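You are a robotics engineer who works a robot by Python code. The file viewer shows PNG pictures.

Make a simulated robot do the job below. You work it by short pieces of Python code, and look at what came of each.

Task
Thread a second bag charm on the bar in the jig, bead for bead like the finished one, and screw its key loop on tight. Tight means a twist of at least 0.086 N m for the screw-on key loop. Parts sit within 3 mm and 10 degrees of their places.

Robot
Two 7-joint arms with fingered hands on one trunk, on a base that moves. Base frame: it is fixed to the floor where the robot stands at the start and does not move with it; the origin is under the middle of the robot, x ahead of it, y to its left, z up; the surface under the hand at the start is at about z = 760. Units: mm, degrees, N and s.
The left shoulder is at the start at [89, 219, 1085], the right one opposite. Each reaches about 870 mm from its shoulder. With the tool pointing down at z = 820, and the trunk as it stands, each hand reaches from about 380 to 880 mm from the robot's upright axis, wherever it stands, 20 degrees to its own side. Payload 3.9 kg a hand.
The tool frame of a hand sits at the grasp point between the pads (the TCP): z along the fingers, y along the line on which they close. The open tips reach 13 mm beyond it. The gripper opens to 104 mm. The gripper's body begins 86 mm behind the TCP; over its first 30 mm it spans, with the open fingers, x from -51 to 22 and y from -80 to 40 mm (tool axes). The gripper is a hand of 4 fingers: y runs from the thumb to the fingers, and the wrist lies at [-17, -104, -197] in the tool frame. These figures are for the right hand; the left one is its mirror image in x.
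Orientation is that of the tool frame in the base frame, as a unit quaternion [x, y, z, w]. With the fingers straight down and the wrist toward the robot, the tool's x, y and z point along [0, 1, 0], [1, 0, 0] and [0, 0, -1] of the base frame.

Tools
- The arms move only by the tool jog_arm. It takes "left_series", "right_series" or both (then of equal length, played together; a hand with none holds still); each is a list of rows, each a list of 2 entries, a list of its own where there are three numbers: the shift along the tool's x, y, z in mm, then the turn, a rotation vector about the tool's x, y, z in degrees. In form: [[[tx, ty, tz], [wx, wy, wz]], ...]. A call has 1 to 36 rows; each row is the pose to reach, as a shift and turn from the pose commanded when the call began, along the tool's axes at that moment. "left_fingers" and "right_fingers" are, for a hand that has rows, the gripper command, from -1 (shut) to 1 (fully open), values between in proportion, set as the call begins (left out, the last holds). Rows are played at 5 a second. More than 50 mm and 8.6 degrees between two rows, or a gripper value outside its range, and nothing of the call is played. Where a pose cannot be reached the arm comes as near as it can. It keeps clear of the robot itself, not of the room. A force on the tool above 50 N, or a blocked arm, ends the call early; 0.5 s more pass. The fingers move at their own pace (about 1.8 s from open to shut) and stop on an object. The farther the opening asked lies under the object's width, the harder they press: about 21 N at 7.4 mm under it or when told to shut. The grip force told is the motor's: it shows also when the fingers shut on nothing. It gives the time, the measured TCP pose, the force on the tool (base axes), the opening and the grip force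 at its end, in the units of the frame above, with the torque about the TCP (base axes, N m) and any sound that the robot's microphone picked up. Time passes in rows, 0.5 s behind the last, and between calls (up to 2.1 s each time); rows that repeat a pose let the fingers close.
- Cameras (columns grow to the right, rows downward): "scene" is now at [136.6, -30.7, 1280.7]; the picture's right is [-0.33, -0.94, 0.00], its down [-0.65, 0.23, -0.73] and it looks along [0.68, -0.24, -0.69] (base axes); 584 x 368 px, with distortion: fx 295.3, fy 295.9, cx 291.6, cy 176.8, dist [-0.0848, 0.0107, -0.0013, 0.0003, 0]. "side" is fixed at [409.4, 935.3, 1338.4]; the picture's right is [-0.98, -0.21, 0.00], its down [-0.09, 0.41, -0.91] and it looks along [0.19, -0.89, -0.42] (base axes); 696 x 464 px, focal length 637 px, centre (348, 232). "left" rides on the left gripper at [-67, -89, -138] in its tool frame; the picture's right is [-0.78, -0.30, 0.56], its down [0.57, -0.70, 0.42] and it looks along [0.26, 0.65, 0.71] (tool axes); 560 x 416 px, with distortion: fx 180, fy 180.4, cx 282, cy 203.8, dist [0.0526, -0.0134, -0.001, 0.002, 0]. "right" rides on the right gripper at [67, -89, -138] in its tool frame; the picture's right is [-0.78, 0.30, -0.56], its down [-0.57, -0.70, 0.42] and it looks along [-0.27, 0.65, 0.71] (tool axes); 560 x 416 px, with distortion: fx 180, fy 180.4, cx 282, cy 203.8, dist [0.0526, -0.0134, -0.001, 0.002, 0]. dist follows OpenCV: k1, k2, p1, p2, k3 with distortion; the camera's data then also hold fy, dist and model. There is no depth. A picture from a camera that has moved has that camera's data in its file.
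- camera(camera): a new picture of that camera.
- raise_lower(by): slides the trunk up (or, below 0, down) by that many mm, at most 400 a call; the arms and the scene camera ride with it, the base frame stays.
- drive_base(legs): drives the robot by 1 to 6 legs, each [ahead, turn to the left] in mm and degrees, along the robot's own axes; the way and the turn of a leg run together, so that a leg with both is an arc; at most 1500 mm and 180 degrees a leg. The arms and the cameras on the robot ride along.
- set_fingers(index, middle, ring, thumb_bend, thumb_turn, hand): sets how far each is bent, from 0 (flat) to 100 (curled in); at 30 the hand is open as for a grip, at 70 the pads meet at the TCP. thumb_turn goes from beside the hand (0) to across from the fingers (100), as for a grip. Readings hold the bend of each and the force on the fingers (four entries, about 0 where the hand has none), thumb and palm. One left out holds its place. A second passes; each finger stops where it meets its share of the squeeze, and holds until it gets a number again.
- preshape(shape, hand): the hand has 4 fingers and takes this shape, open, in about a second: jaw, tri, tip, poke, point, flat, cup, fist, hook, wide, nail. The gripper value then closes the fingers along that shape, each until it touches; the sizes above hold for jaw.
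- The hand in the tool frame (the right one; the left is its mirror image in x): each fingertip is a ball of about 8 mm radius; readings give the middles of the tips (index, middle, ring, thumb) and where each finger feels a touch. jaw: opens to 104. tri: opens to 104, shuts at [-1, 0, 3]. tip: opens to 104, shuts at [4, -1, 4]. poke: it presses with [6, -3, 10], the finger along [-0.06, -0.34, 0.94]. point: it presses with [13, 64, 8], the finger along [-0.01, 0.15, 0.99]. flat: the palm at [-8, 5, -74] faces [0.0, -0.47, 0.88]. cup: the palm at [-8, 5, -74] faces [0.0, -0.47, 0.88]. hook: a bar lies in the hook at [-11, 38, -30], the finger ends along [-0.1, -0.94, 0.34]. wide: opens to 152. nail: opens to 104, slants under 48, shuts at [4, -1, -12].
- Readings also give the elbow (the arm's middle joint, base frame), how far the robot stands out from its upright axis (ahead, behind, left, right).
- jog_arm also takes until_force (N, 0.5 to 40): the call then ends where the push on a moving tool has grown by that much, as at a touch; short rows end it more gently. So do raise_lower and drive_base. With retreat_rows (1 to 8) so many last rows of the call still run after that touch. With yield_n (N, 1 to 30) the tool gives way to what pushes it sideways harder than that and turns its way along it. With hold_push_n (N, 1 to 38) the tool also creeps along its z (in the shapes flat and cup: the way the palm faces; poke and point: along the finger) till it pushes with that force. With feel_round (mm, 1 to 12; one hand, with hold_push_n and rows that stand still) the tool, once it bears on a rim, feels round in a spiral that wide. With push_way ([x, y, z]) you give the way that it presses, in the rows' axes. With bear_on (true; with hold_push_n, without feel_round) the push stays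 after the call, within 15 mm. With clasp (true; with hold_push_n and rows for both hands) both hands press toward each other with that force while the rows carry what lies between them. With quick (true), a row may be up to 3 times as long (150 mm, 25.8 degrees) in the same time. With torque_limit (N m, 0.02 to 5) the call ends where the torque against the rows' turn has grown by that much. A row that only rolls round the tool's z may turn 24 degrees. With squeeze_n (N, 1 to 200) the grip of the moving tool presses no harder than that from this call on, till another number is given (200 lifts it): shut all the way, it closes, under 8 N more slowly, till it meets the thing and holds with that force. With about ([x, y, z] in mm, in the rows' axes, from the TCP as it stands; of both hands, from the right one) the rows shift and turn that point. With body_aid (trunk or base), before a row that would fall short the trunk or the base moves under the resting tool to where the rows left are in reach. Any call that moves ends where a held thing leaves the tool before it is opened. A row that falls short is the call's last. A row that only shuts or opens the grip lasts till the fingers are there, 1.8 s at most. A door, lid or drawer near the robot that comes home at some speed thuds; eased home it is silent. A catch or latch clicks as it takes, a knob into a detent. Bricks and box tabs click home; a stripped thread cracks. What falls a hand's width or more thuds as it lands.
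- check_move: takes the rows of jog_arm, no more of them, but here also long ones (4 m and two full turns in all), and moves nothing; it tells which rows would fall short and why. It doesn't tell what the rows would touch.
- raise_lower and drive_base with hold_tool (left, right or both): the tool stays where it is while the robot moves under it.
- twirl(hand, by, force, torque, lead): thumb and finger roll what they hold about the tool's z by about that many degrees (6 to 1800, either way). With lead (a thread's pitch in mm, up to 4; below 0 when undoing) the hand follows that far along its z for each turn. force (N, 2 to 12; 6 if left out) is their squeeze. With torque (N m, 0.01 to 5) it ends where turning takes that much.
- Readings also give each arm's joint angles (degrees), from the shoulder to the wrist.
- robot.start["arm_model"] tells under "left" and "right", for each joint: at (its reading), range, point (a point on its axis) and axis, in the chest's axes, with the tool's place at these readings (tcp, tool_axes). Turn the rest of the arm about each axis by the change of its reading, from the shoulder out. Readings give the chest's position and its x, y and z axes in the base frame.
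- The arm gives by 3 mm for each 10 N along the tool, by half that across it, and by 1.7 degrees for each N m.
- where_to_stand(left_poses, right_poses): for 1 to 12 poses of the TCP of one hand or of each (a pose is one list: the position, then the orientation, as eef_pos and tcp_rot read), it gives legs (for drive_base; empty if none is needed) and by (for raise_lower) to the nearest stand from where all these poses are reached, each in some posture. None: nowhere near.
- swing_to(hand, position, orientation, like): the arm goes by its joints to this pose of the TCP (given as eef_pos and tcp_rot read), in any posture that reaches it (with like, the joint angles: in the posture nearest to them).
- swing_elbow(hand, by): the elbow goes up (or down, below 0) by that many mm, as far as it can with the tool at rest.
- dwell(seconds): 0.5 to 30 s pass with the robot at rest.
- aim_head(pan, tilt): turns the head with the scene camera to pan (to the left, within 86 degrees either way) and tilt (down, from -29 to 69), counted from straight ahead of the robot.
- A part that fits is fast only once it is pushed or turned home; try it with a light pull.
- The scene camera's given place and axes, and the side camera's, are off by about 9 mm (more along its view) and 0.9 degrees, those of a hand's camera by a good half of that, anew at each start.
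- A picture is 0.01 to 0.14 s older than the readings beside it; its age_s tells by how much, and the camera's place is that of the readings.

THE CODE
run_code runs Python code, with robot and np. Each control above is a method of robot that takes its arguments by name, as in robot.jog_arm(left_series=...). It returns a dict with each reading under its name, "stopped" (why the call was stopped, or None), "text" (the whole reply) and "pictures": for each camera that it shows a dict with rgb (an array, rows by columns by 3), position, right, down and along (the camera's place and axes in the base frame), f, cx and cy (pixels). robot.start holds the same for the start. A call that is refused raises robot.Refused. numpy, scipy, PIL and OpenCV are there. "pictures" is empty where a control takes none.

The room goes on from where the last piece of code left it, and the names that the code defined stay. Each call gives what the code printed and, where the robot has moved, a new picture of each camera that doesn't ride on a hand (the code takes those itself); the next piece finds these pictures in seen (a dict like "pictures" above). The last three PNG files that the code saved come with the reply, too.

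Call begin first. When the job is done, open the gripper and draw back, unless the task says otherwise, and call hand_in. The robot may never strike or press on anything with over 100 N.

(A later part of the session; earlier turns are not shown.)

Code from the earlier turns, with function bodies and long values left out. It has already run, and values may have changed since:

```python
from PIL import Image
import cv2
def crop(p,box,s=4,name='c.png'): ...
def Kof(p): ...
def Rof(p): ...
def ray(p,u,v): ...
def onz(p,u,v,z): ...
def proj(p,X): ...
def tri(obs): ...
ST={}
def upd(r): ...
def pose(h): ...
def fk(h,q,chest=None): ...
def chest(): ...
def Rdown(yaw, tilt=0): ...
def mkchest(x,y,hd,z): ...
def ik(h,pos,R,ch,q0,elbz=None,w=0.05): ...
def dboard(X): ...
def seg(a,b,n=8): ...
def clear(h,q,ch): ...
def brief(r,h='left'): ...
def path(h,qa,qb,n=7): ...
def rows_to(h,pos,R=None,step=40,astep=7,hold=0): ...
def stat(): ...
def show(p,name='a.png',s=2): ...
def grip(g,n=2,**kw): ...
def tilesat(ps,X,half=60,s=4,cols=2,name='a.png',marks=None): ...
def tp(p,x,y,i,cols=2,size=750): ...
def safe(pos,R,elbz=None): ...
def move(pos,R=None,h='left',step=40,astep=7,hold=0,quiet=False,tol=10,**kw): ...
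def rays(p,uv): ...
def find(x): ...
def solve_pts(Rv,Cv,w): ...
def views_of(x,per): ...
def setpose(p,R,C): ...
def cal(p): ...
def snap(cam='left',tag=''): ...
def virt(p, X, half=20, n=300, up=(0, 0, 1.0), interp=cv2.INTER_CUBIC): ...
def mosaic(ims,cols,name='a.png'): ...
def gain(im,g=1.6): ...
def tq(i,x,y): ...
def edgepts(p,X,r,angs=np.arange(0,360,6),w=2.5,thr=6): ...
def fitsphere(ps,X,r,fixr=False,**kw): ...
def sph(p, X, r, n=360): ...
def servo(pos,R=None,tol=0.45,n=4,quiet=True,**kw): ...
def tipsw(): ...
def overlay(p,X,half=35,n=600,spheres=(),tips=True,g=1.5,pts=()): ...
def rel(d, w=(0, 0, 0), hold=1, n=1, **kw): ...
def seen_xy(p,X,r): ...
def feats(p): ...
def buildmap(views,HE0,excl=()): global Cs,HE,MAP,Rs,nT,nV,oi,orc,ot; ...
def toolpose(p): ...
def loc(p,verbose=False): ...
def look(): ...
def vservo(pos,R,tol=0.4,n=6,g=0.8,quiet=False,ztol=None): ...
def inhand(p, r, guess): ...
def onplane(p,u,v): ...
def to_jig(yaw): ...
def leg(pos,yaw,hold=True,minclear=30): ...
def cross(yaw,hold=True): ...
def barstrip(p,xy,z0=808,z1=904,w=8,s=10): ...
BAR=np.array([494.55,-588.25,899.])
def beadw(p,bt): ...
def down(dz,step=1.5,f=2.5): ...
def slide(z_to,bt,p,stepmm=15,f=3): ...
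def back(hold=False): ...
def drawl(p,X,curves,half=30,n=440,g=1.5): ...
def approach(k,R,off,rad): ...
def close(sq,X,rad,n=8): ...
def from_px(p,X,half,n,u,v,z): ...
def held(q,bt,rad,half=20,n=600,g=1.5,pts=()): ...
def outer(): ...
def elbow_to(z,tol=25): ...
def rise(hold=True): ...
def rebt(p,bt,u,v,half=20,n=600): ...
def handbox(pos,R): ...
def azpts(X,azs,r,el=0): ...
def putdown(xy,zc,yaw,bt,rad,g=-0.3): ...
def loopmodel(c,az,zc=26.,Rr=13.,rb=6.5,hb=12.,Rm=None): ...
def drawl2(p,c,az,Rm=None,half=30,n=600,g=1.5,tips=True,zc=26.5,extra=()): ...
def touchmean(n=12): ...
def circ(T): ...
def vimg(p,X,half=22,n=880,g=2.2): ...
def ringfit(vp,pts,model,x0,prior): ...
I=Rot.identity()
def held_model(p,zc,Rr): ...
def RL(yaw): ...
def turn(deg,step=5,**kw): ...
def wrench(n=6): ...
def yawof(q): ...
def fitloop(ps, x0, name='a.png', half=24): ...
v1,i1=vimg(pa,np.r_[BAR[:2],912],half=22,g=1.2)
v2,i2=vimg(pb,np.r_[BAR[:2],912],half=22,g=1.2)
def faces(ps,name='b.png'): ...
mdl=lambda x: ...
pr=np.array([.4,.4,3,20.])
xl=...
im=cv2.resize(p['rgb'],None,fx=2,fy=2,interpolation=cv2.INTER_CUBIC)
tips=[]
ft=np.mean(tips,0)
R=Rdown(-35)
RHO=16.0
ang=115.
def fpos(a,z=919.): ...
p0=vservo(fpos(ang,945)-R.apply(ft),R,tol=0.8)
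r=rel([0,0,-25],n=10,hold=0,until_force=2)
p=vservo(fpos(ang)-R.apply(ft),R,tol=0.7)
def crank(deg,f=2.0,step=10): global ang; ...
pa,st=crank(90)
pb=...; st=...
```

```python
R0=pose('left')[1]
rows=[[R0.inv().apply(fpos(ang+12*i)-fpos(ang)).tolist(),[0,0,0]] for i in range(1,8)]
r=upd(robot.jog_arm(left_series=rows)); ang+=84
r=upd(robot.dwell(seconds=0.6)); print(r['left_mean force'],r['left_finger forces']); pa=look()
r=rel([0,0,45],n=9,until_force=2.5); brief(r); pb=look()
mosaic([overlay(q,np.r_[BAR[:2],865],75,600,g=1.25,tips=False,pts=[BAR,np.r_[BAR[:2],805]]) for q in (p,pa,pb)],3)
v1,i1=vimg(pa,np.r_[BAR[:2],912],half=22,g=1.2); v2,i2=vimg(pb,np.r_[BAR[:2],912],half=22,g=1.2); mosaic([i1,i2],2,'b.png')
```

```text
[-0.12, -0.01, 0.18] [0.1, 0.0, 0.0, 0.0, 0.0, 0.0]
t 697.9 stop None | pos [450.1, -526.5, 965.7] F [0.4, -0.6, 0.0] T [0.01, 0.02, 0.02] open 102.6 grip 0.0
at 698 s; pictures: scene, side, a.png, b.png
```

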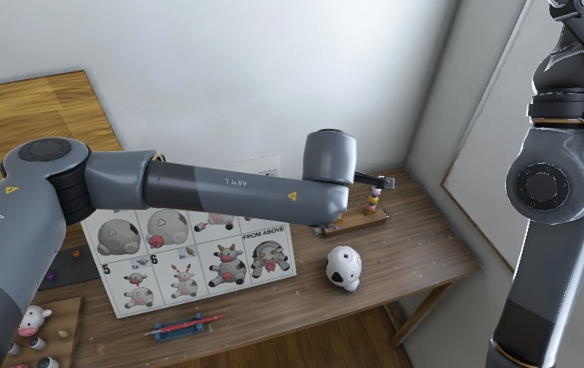

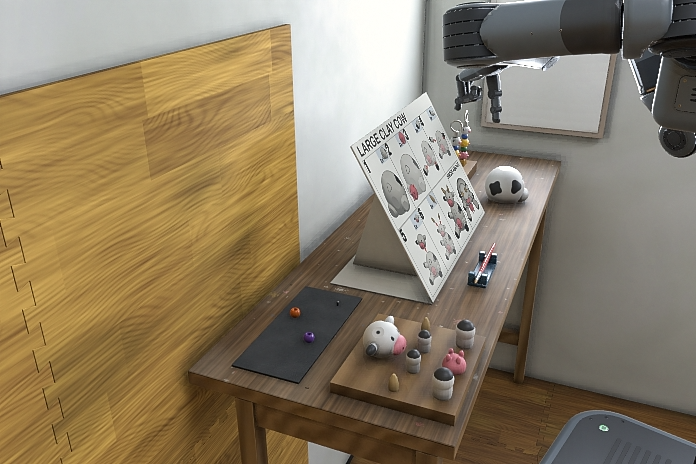

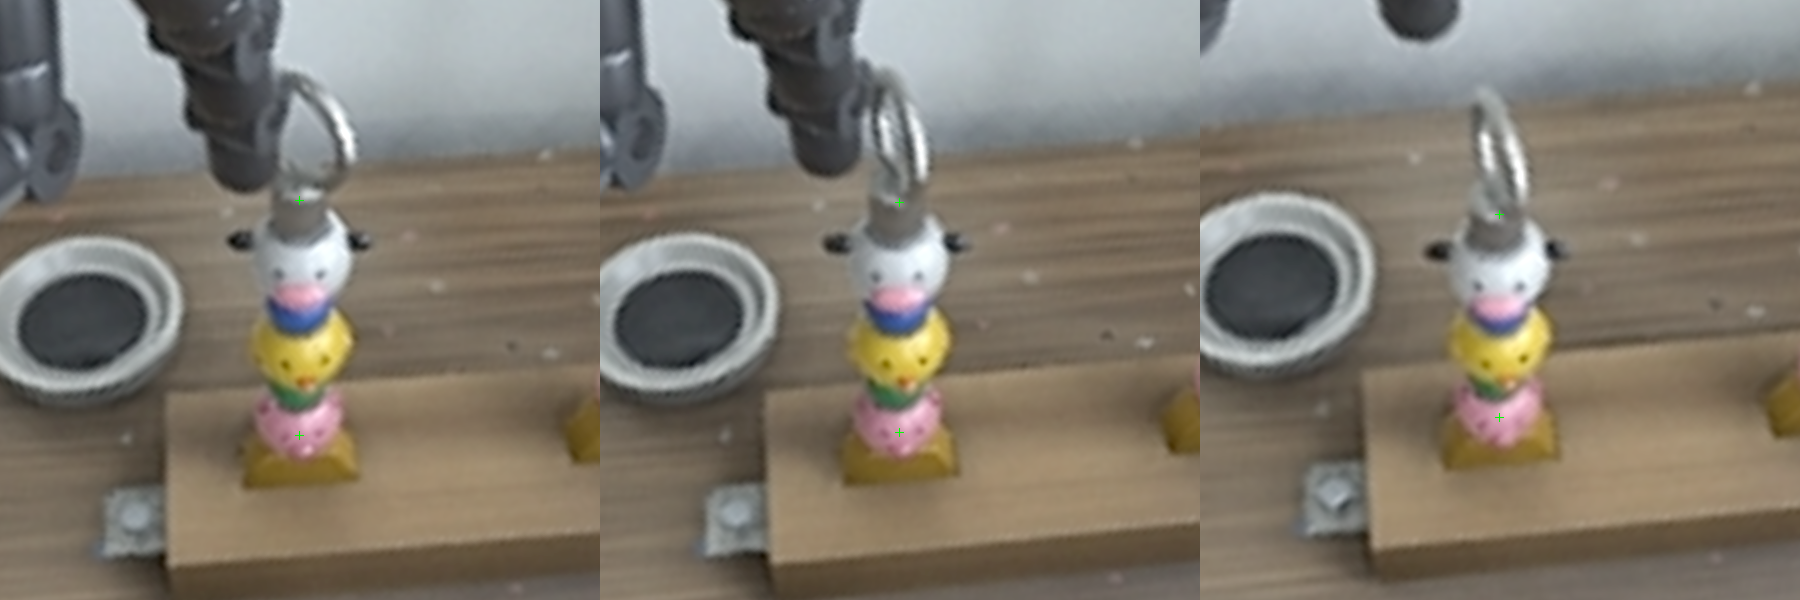

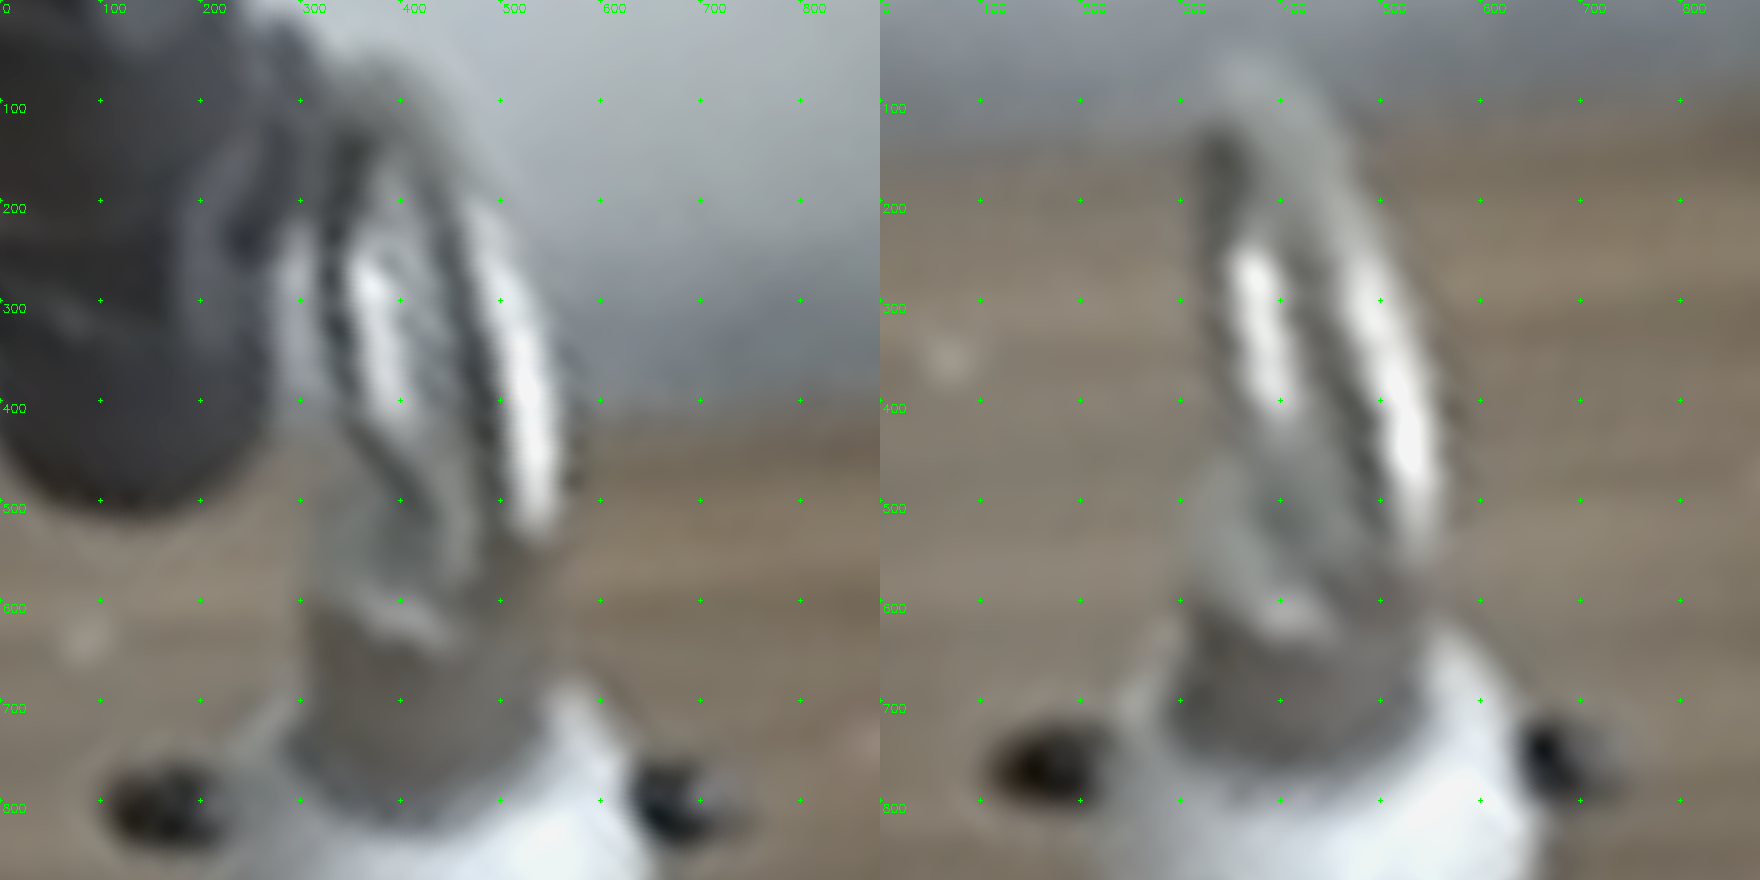

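```python
import inspect
stat()
print({k:v for k,v in ST.items() if k not in ('pictures','text')})
```

```text
q [77.2, 31.1, -83.1, 106.6, 40.9, -76.9, 89.2] elb [455.1, -112.9, 1191.5] chest z 1221.4 {'upper': 165, 'fore': 158, 'wrist': 106, 'cam': 212, 'hand': 72}
{'stopped': None, 'clock': 697.9, 'left_eef_pos': [450.1, -526.5, 965.7], 'left_tcp_rot': [0.887, 0.461, 0.003, 0.001], 'left_force': [0.4, -0.6, 0.0], 'left_wrist_torque': [0.01, 0.02, 0.02], 'left_opening': 102.6, 'left_gripper_force': 0.0, 'left_shape': 'fingers', 'left_bend': [29.0, 100.0, 100.0, 36.0, 98.0], 'left_finger forces': [0.0, 0.1, 0.1, 0.0, 0.0, 0.0], 'left_fingertips': [[-13.0, 63.3, 0.5], [12.2, -7.0, -56.3], [29.6, -10.1, -62.0], [0.6, -53.7, 2.8]], 'left_joint angles': [77.2, 31.1, -83.1, 106.6, 40.9, -76.9, 89.2], 'left_elbow': [455.1, -112.9, 1191.5], 'right_eef_pos': [278.5, -603.1, 1436.3], 'right_tcp_rot': [0.308, 0.204, 0.929, 0.031], 'right_force': [0.2, -0.2, -0.1], 'right_wrist_torque': [-0.08, 0.02, 0.03], 'right_opening': 104.0, 'right_gripper_force': 0.0, 'right_shape': 'jaw', 'right_bend': [30.0, 30.0, 30.0, 30.0, 98.0], 'right_finger forces': [0.0, 0.0, 0.1, 0.1, 0.1, 0.0], 'right_fingertips': [[11.4, 59.9, 3.1], [-11.1, 61.1, 3.7], [-35.2, 59.7, -0.1], [-0.2, -59.5, 0.4]], 'right_joint angles': [7.3, 12.4, 21.8, 138.7, -129.3, 4.2, -108.0], 'right_elbow': [0.1, -528.5, 946.3], 'trunk travel left (down, up)': [-675.0, 265.0], 'robot x, y, heading': [-2.5, -206.8, -25.1], 'stands out': [612.0, 235.0, 333.0, 375.0], 'chest position': [1.3, -205.1, 1221.4], 'chest axes': [[0.9061, -0.423, -0.0001], [0.423, 0.9061, 0.0001], [0.0, -0.0001, 1.0]], 'head pan, tilt': [-0.1, 45.0], 'arm_model': {'left': {'at': [68.65, 40.15, -23.37, 107.15, 50.13, -115.17, 50.47], 'range': [[-66.0, 170.0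], [-23.0, 147.0], [-147.0, 147.0], [2.0, 144.0], [-164.0, 164.0], [-115.0, 115.0], [-172.0, 172.0]], 'point': [[69.9, 153.6, 0.1], [89.0, 219.2, 12.6], [163.4, 260.1, -5.2], [351.3, 338.2, -27.2], [402.2, 270.4, 47.6], [487.4, 147.8, 235.2], [520.5, 147.8, 191.3]], 'axis': [[0.0, -0.9553, -0.2955], [0.3641, -0.2752, 0.8898], [-0.8576, -0.4718, 0.2049], [0.1892, -0.6598, -0.7273], [-0.2042, 0.698, -0.6863], [-0.6159, -0.6365, -0.4642], [-0.6018, 0.0, 0.7986]], 'slides': [False, False, False, False, False, False, False], 'tcp': [591.8, 131.0, 38.7], 'tool_axes': [[0.0, 1.0, 0.0], [1.0, 0.0, 0.0], [0.0, 0.0, -1.0]]}, 'right': {'at': [61.79, 85.32, -35.37, 104.82, -99.53, 79.8, -144.53], 'range': [[-66.0, 170.0], [-23.0, 147.0], [-147.0, 147.0], [2.0, 144.0], [-164.0, 164.0], [-115.0, 115.0], [-172.0, 172.0]], 'point': [[69.9, -153.5, 0.1], [88.0, -219.8, 10.4], [116.5, -301.3, 19.6], [208.5, -481.0, 52.4], [305.9, -443.1, 95.5], [450.3, -260.4, 153.0], [483.4, -260.4, 109.0]], 'axis': [[0.0, -0.9553, 0.2955], [-0.4726, -0.2604, -0.8419], [0.3283, -0.9386, 0.106], [-0.3934, -0.0338, 0.9188], [0.7462, 0.572, 0.3406], [-0.4645, 0.8139, -0.3492], [0.6015, 0.0005, -0.7989]], 'slides': [False, False, False, False, False, False, False], 'tcp': [554.6, -243.5, -43.6], 'tool_axes': [[-0.0011, 1.0, -0.0002], [1.0, 0.0011, -0.0005], [-0.0005, -0.0002, -1.0]]}}, "right joints allow a turn about the tool's z of": [20.0, -130.0], "left joints allow a turn about the tool's z of": [150.0, -110.0], 'right hand out of reach, approached as far as the arm can': 'row 1', 'left_mean force': [-0.12, -0.01, 0.18], 'right_mean force': [0.16, -0.12, 0.07], 'left hand out of reach, approached as far as the arm can': 'row 1', 'left_touch': [[-18.1, 67.6, -2.0], None, None, None], 'stopped in row 8 (left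 hand)': "the force on the tool changed by as much as was asked; the commanded pose now lies on the row's line, as far along as the tool got", 'stopped in row 7 (left hand)': "the force on the tool changed by as much as was asked; the commanded pose now lies on the row's line, as far along as the tool got", 'stopped in row 9 (left hand)': "the force on the tool changed by as much as was asked; the commanded pose now lies on the row's line, as far along as the tool got", 'stopped in row 5 (left hand)': "the force on the tool changed by as much as was asked; the commanded pose now lies on the row's line, as far along as the tool got", 'stopped in row 4 (left hand)': "the force on the tool changed by as much as was asked; the commanded pose now lies on the row's line, as far along as the tool got"}
at 698 s; pictures: none, as the robot has not moved
```

```python
p=look(); print(p['tcp'],p['nin'])
v1,im=vimg(p,np.r_[BAR[:2],914],half=26,n=880,g=2.2)
Image.fromarray(im).save('a.png')
Image.fromarray(gain(p['rgb'],1.5)).resize((1120,832)).save('b.png')
```

```text
[ 448.95 -526.18  965.8 ] 126
at 698 s; pictures: a.png, b.png
```

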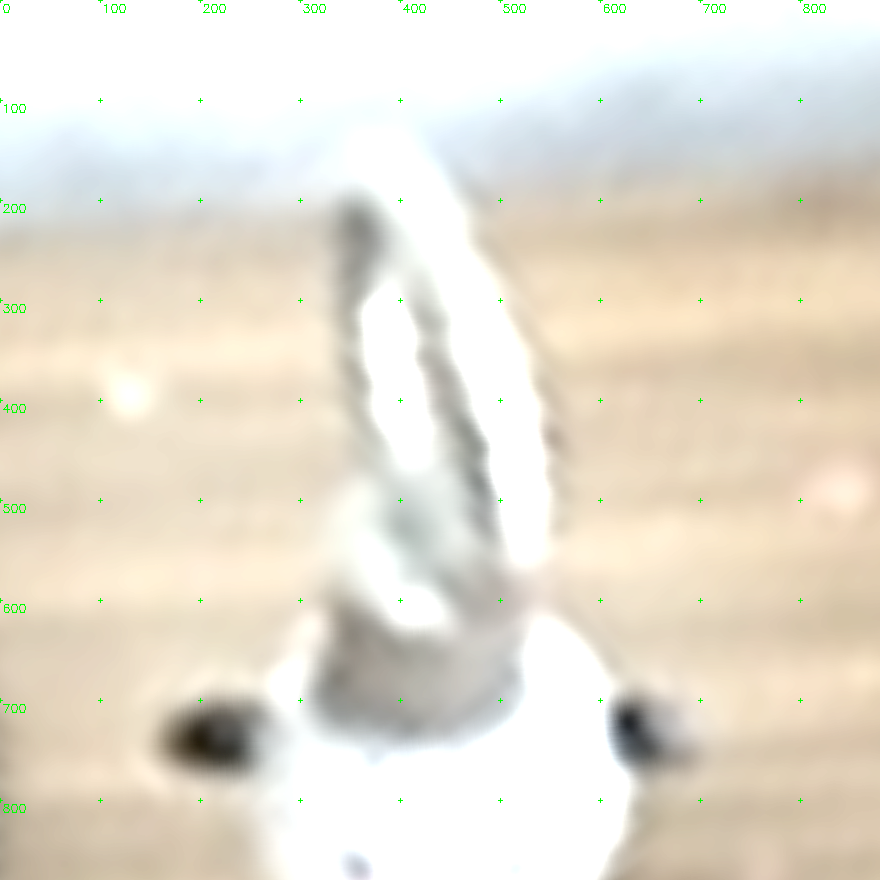

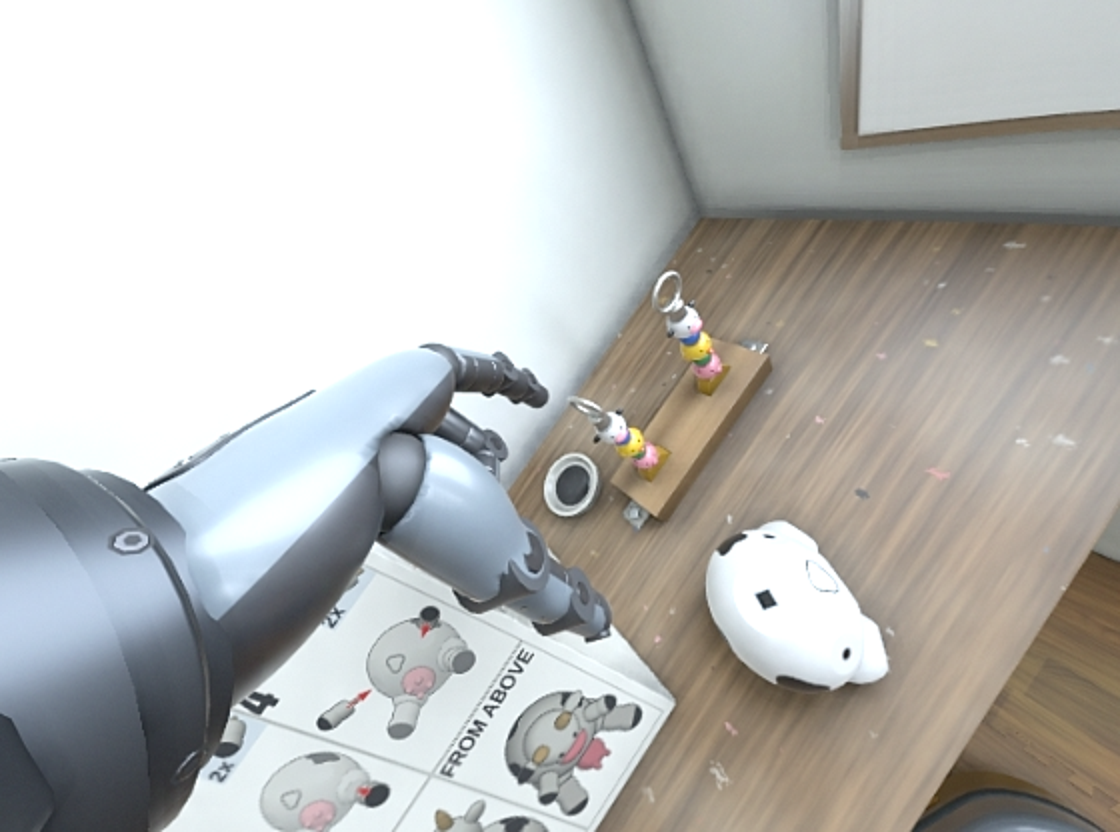

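```python
pA=p
move(np.array([455,-535,995.]),Rdown(-35),step=20)
r=upd(robot.preshape(shape='tip',hand='left')); brief(r); print(r['left_fingertips'])
r=grip(-0.1,6,squeeze_n=7); brief(r); print(r['left_fingertips'])
leg(np.r_[BAR[:2],985.],-10,hold=False)
leg(np.r_[BAR[:2],965.],15,hold=False)
pB=look(); print(pB['tcp'],pB['nin'],pB['tips'])
v1,im1=vimg(pA,np.r_[BAR[:2],914],half=26,n=700,g=1.1)
v2,im2=vimg(pB,np.r_[BAR[:2],914],half=26,n=700,g=1.1)
mosaic([im1,im2],2)
```

```text
t 698.7 stop None | pos [452.8, -534.8, 994.7] F [-0.3, -0.3, -0.4] T [-0.01, 0.01, 0.02] open 102.6 grip 0.0
t 699.6 stop None | pos [453.1, -534.6, 994.4] F [1.0, -0.4, -0.2] T [0.02, -0.03, 0.01] open 91.7 grip 0.0
[[-11.8, 58.6, 2.8], [11.6, -4.4, -47.2], [30.1, -8.4, -55.5], [0.2, -59.5, 1.0]]
t 702.0 stop None | pos [453.1, -534.6, 994.5] F [0.0, 0.4, 0.5] T [0.02, 0.01, 0.0] open 46.1 grip 0.1
[[-8.9, 29.5, 4.4], [11.0, -2.7, -44.3], [30.1, -6.3, -54.3], [0.3, -32.4, 2.6]]
[496.3, -588.6, 984.8] 46.1 0.0 [415.0, -202.1, 1198.6] [83.2, 12.7, -80.0] 98
[494.2, -587.7, 964.0] 46.1 0.0 [378.3, -248.7, 1187.9] [84.6, 1.2, -80.3] 73
[ 493.04 -587.7   964.58] 48 [[ -8.9  29.5   4.4]
 [ 11.   -2.7 -44.3]
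 [ 30.1  -6.3 -54.3]
 [  0.3 -32.4   2.6]]
at 705 s; pictures: scene, side, a.png
```

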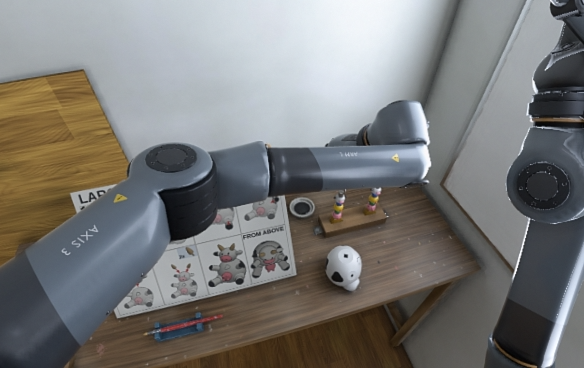

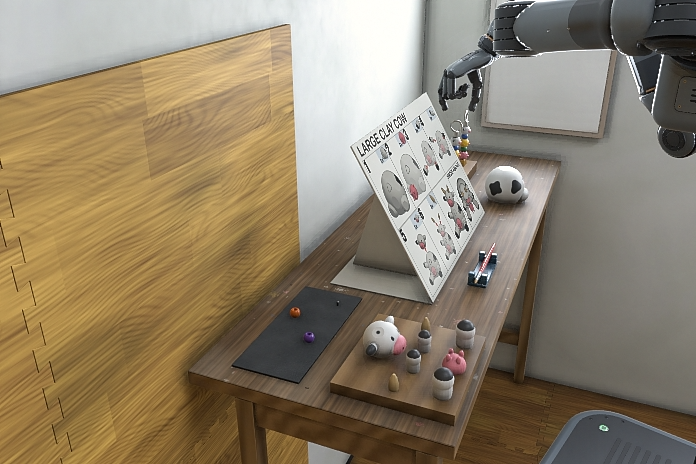

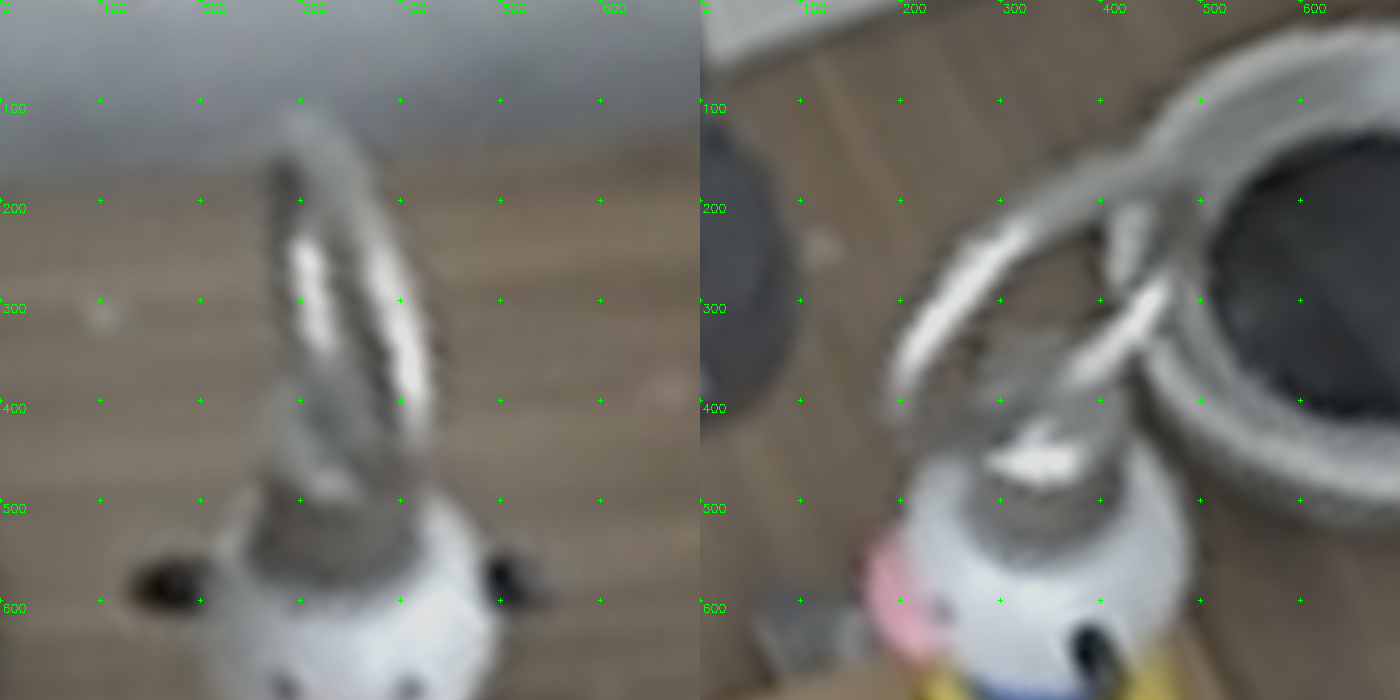

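```python
pts1=[(305,125),(288,185),(302,260),(320,335),(350,165),(385,265),(408,350),(412,420)]
pts2=[(205,400),(215,355),(255,290),(310,238),(370,195),(430,178),(480,215),(462,290),(425,335),(375,378)]
x1,s1,f1=ringfit(v1,pts1,mdl,np.r_[BAR[:2],893,8],pr); print(x1,s1,f1)
x2,s2,f2=ringfit(v2,pts2,mdl,np.r_[BAR[:2],893,8],pr); print(x2,s2,f2)
mosaic([drawl2(pA,x1[:3],x1[3],half=28,g=1.2,zc=26.4),drawl2(pB,x2[:3],x2[3],half=28,g=1.2,zc=26.4)],2)
```

```text
[ 494.56 -588.26  893.83    4.35] [0.38 0.19 0.67 1.03] [-0.18  0.32 -0.21  0.17  0.61 -0.24  0.16 -0.22]
[ 494.43 -588.16  893.24    2.51] [0.28 0.34 0.73 1.24] [ 0.05  0.09 -0.19 -0.01 -0.52  0.02  0.87 -0.6  -0.35  0.03]
at 705 s; pictures: a.png
```

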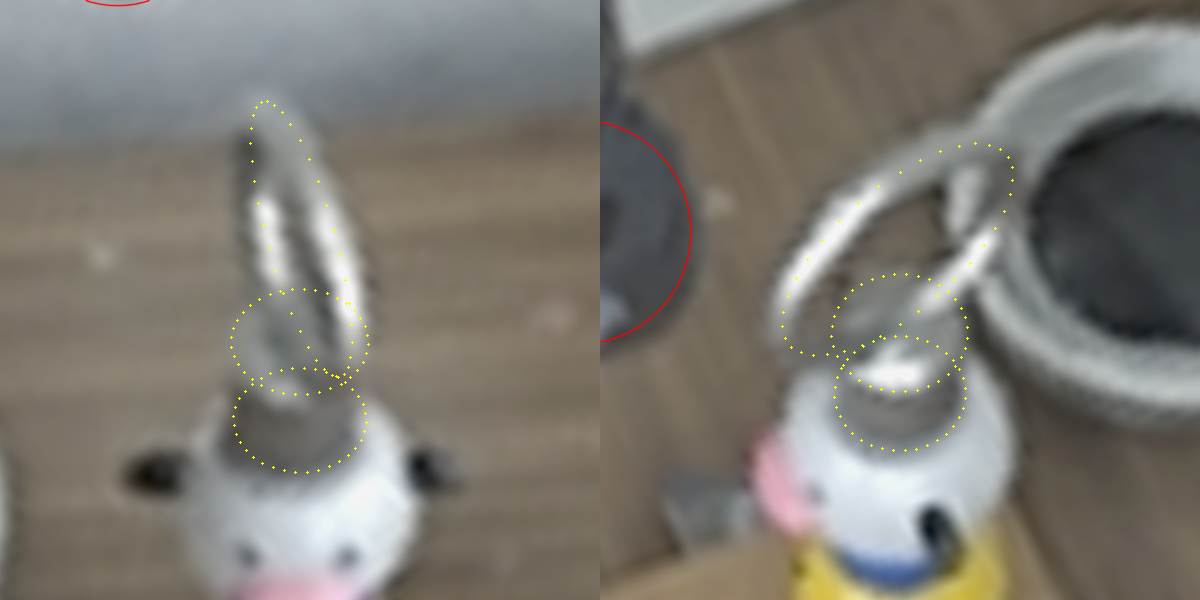

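```python
az=3.5; RC=np.r_[494.5,-588.2,919.5]
bt=np.array([-4.0,-1.0,3.7])
R=Rdown(az+10); tgt=RC-R.apply(bt)
p=vservo(tgt+[0,0,30],R,tol=0.5,ztol=1.5)
r=rel([0,0,-22],n=6,until_force=2.5); brief(r)
p=vservo(tgt,R,tol=0.35,ztol=0.5)
print(p['tips'],p['tcp'])
mosaic([drawl2(p,np.r_[RC[:2],893.3],az,half=45,n=800,g=1.3,zc=26.4)],1)
stat()
```

```text
vservo 4 nin 46 err [-0.04  0.21 -0.49] [ 0.02 -0.11 -0.05] F [-0.2, -0.2, 0.4] ff [0.0, 0.1, 0.1, 0.0, 0.0, 0.0]
t 710.3 stop None | pos [495.6, -585.0, 929.7] F [-0.1, -0.1, 0.2] T [-0.02, 0.02, 0.01] open 46.1 grip 0.1
vservo 5 nin 40 err [ 0.78 -0.56 -0.65] [ 0.09 -0.07 -0.02] F [0.2, -0.2, -0.3] ff [0.0, 0.0, 0.0, 0.1, 0.0, 0.0]
[[ -8.9  29.5   4.4]
 [ 11.   -2.7 -44.3]
 [ 30.1  -6.3 -54.3]
 [  0.3 -32.4   2.6]] [ 493.76 -583.52  923.85]
q [80.7, 0.6, -82.8, 61.0, 48.2, -94.1, 117.3] elb [378.5, -242.6, 1164.6] chest z 1219.0 {'upper': 190, 'fore': 144, 'wrist': 119, 'cam': 227, 'hand': 72}
at 714 s; pictures: scene, side, a.png
```

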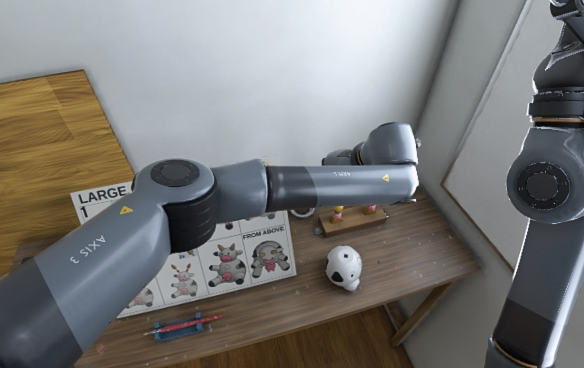

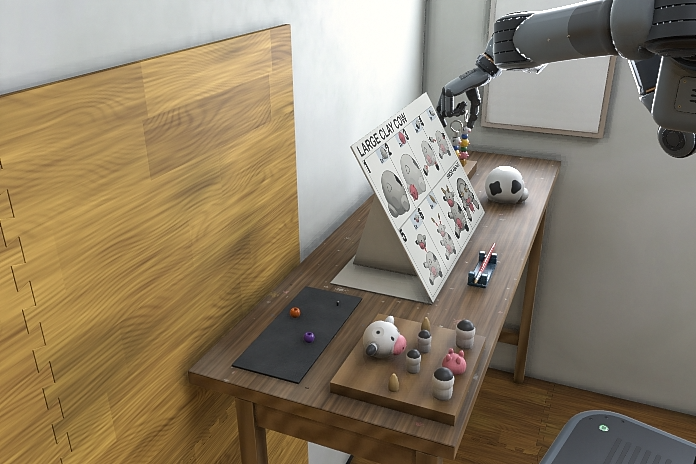

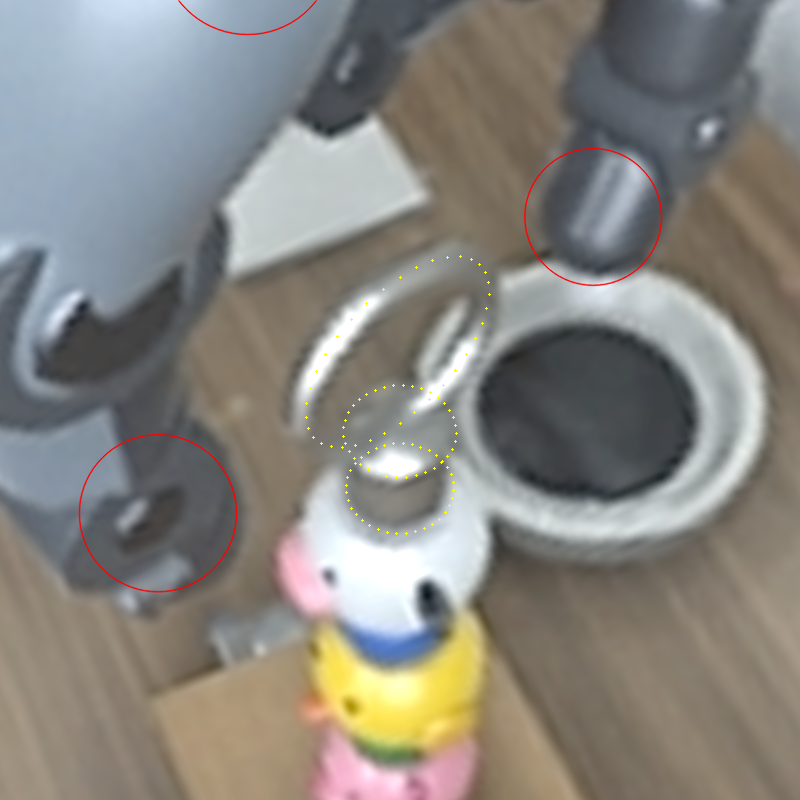

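```python
ps=[look() for i in range(6)]
for q in ps: print(q['nin'],tgt-q['tcp'],np.degrees((R*q['Rt'].inv()).as_rotvec()))
print(ST['left_eef_pos'])
mosaic([drawl2(q,np.r_[RC[:2],893.3],az,half=25,n=450,g=1.3,zc=26.4) for q in ps],3)
```

```text
41 [ 0.92 -0.62 -0.53] [ 0.12 -0.04 -0.02]
48 [ 0.79 -0.43 -0.62] [ 0.06 -0.05 -0.  ]
39 [ 0.85 -0.48 -0.57] [ 0.1  -0.06 -0.01]
33 [ 0.81 -0.56 -0.56] [ 0.1  -0.08 -0.03]
44 [ 0.79 -0.68 -0.46] [ 0.13 -0.06 -0.01]
43 [ 0.82 -0.53 -0.72] [ 0.09 -0.07 -0.03]
[493.7, -584.6, 921.7]
at 714 s; pictures: a.png
```

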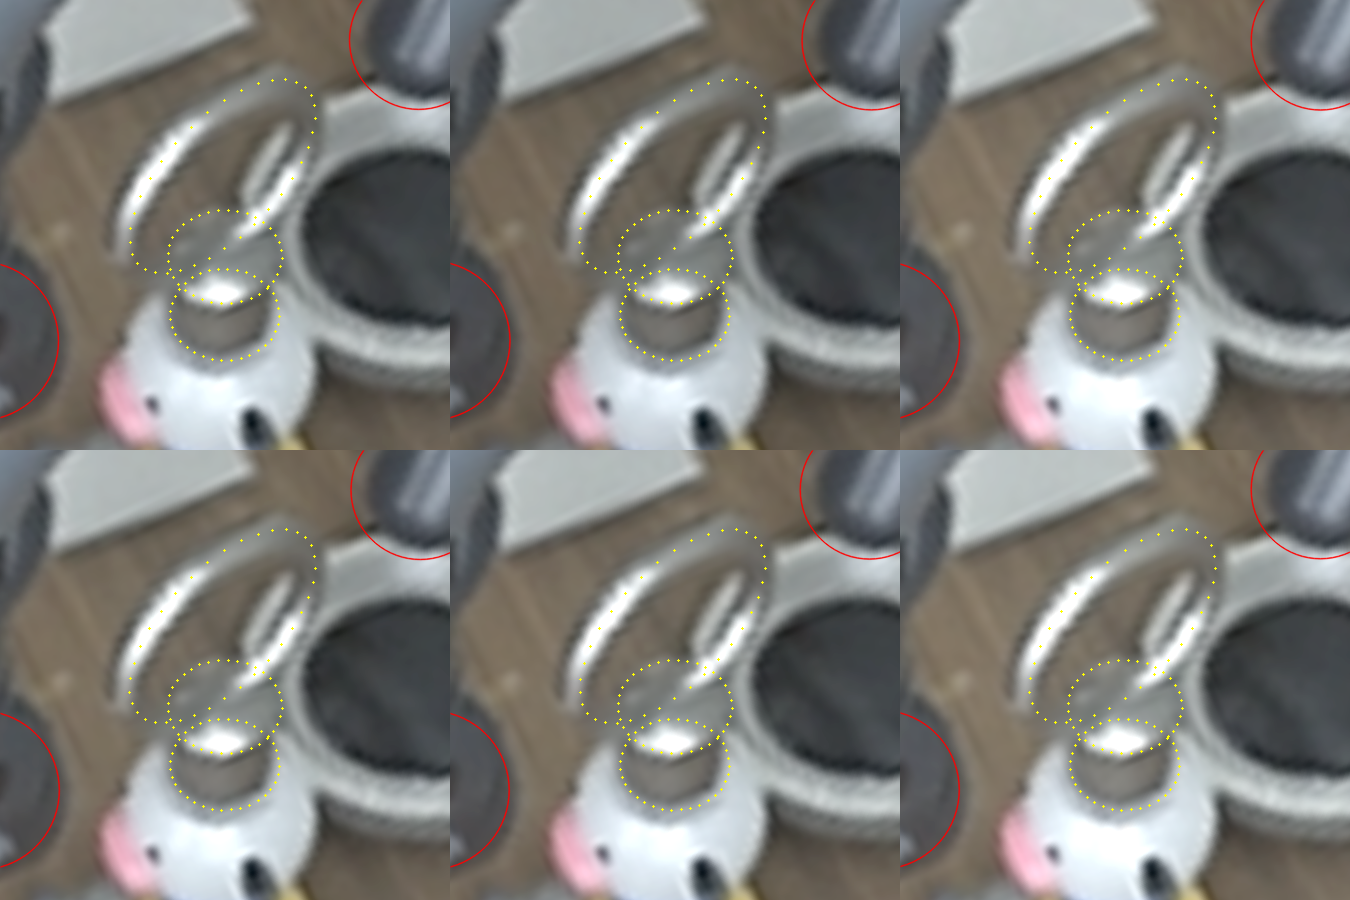

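```python
r=rel([0.4,-0.35,-0.4]); p=look(); print(tgt-p['tcp'])
T0,F0=wrench(8)
p2=close(6,RC,15,n=10)
wrench(6)
mosaic([drawl2(p,np.r_[RC[:2],893.3],az,half=35,n=650,g=1.3,zc=26.4),drawl2(p2,np.r_[RC[:2],893.3],az,half=35,n=650,g=1.3,zc=26.4)],2)
```

```text
[ 0.43 -0.69 -0.58]
F [ 0.13 -0.03 -0.01] T -0.000 -0.009 0.002 +- 0.004 ff [0.1, 0.0, 0.1, 0.0, 0.0, 0.0]
t 721.5 stop None | pos [493.9, -584.7, 921.9] F [0.0, 0.1, 1.9] T [0.0, 0.03, 0.0] open 24.8 grip 3.2
[[-8.5, 18.6, 4.2], [11.3, -3.6, -51.6], [30.0, -5.6, -60.8], [-0.5, -22.1, 3.3]] [2.6, 0.1, 0.0, 0.1, 2.4, 0.0] [[-5.3, 13.2, 6.0], None, None, [1.2, -15.0, 5.8]] [0.08, -0.07, 0.78]
F [ 0.25 -0.29  1.51] T -0.015 0.008 -0.010 +- 0.007 ff [2.5, 0.0, 0.0, 0.0, 2.5, 0.0]
at 725 s; pictures: scene, side, a.png
```

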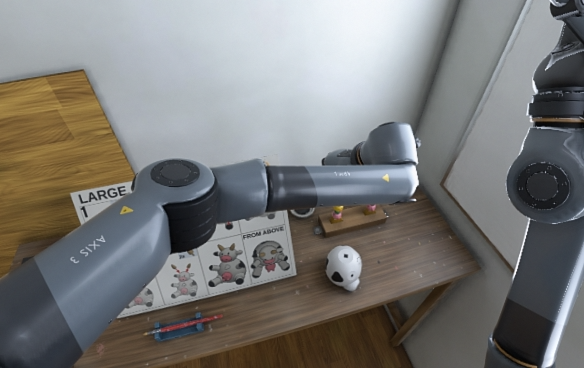

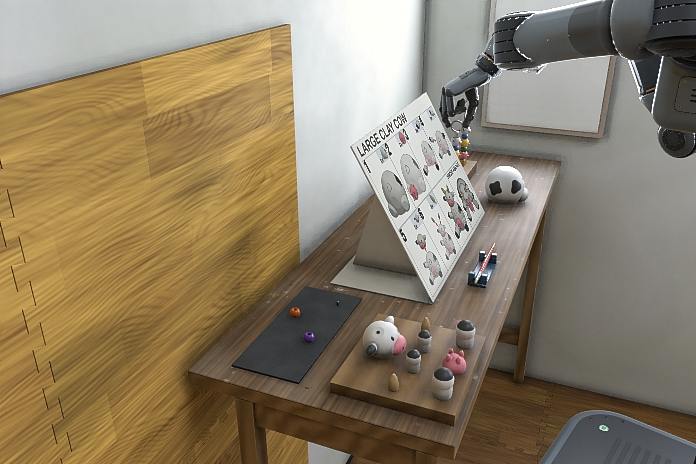

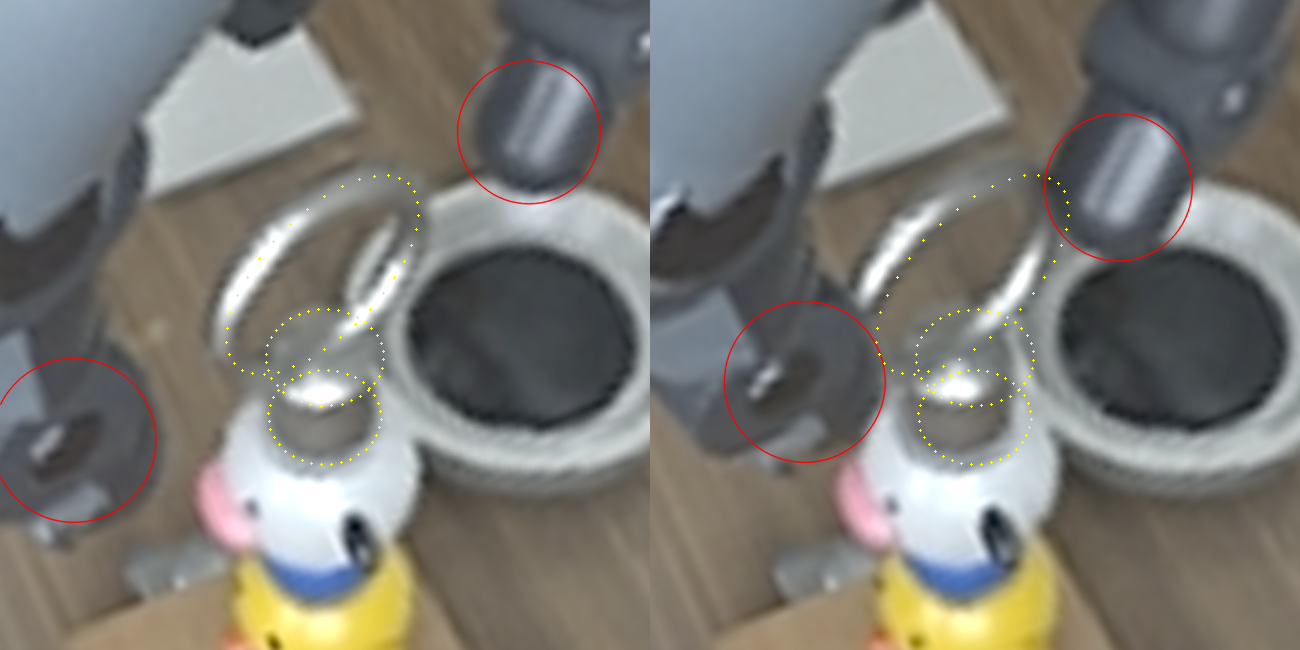

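```python
Ts=[];Tp=[]
for i in range(10):
    r=upd(robot.dwell(seconds=0.5)); t=r['left_touch']
    if t[0] is not None and t[3] is not None: Ts.append([t[0],t[3]])
    Tp.append([r['left_fingertips'][0],r['left_fingertips'][3]])
print(np.mean(Ts,0),np.std(Ts,0).mean(),np.mean(Tp,0),np.std(Tp,0).mean())
p2=look(); print(p2['tcp'],p2['nin'])
v2,im2=vimg(p2,np.r_[BAR[:2],910],half=30,n=900,g=1.3)
Image.fromarray(im2).save('a.png')
```

```text
[[ -4.94  13.74   5.86]
 [  0.64 -15.19   5.71]] 0.47043089458590304 [[ -8.5   18.6    4.2 ]
 [ -0.66 -21.86   2.9 ]] 0.06666666666666744
[ 493.86 -583.58  924.04] 38
at 730 s; pictures: scene, side, a.png
```

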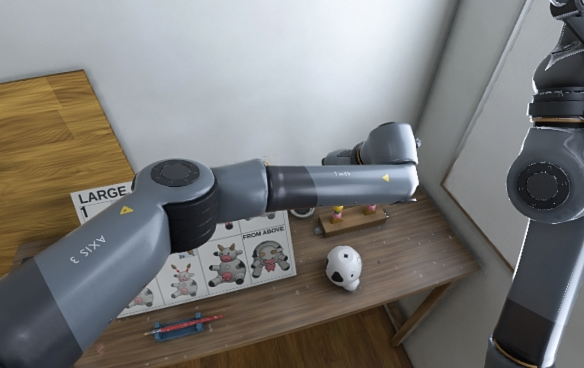

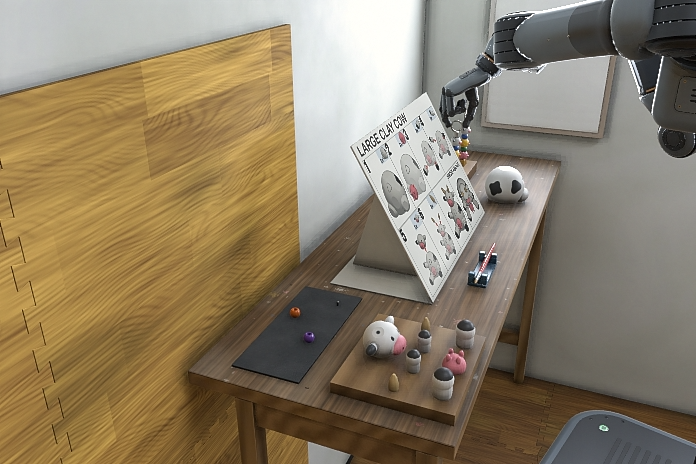

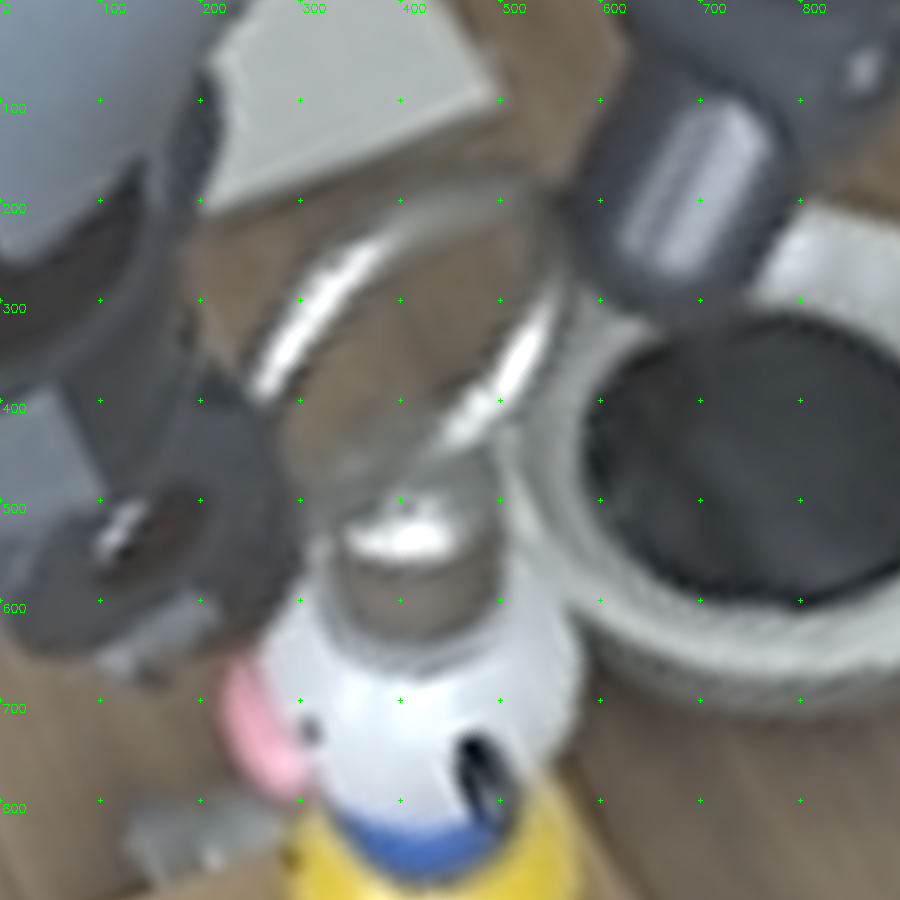

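```python
r=grip(-0.25,5); brief(r)
d=R.apply([1.5,0,1.5]); r=rel(d); p=look(); print(p['tcp'], p['Rt'].inv().apply(RC-p['tcp']))
p2=close(6,RC,15,n=8)
def pinchinfo(n=8):
    Ts=[];Tp=[];T=[];Fm=[];ff=[]
    for i in range(n):
        r=upd(robot.dwell(seconds=0.5)); t=r['left_touch']
        if t and t[0] is not None and t[3] is not None: Ts.append([t[0],t[3]])
        Tp.append([r['left_fingertips'][0],r['left_fingertips'][3]]); T.append(r['left_wrist_torque']); Fm.append(r['left_mean force']); ff.append(r['left_finger forces'])
    Ts=np.mean(Ts,0) if Ts else np.zeros((2,3)); Tp=np.mean(Tp,0)
    print('touch',Ts.round(1).tolist(),'tips',Tp.round(1).tolist(),'mid',Ts.mean(0),'F',np.mean(Fm,0),'T',np.round(np.mean(T,0),3).tolist(),'ff',np.mean(ff,0)); return Ts,Tp
Ts,Tp=pinchinfo()
mosaic([drawl2(p,np.r_[RC[:2],893.3],az,half=35,n=650,g=1.3,zc=26.4),drawl2(p2,np.r_[RC[:2],893.3],az,half=35,n=650,g=1.3,zc=26.4)],2)
```

```text
t 731.6 stop None | pos [495.2, -583.8, 922.7] F [0.2, 0.2, 0.5] T [0.0, -0.02, -0.02] open 38.4 grip 0.1
[ 494.96 -582.36  922.02] [-5.57 -1.82  2.53]
t 734.5 stop None | pos [495.1, -582.1, 922.8] F [0.1, 0.9, 1.4] T [-0.02, 0.01, -0.01] open 25.0 grip 6.0
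[[-7.6, 18.5, 4.7], [10.6, -2.1, -56.9], [29.7, -5.3, -63.9], [0.6, -21.7, 2.6]] [5.4, 0.1, 0.0, 0.0, 5.4, 0.1] [[-8.2, 13.1, 5.3], None, None, [-1.6, -16.7, 4.2]] [-0.26, 0.08, 0.45]
touch [[-7.8, 13.4, 5.1], [-2.1, -16.0, 4.4]] tips [[-7.6, 18.5, 4.7], [0.6, -21.7, 2.6]] mid [-4.96 -1.29  4.75] F [-0.18  0.07  0.87] T [-0.009, 0.011, 0.001] ff [5.46 0.01 0.01 0.03 5.55 0.05]
at 739 s; pictures: scene, side, a.png
```

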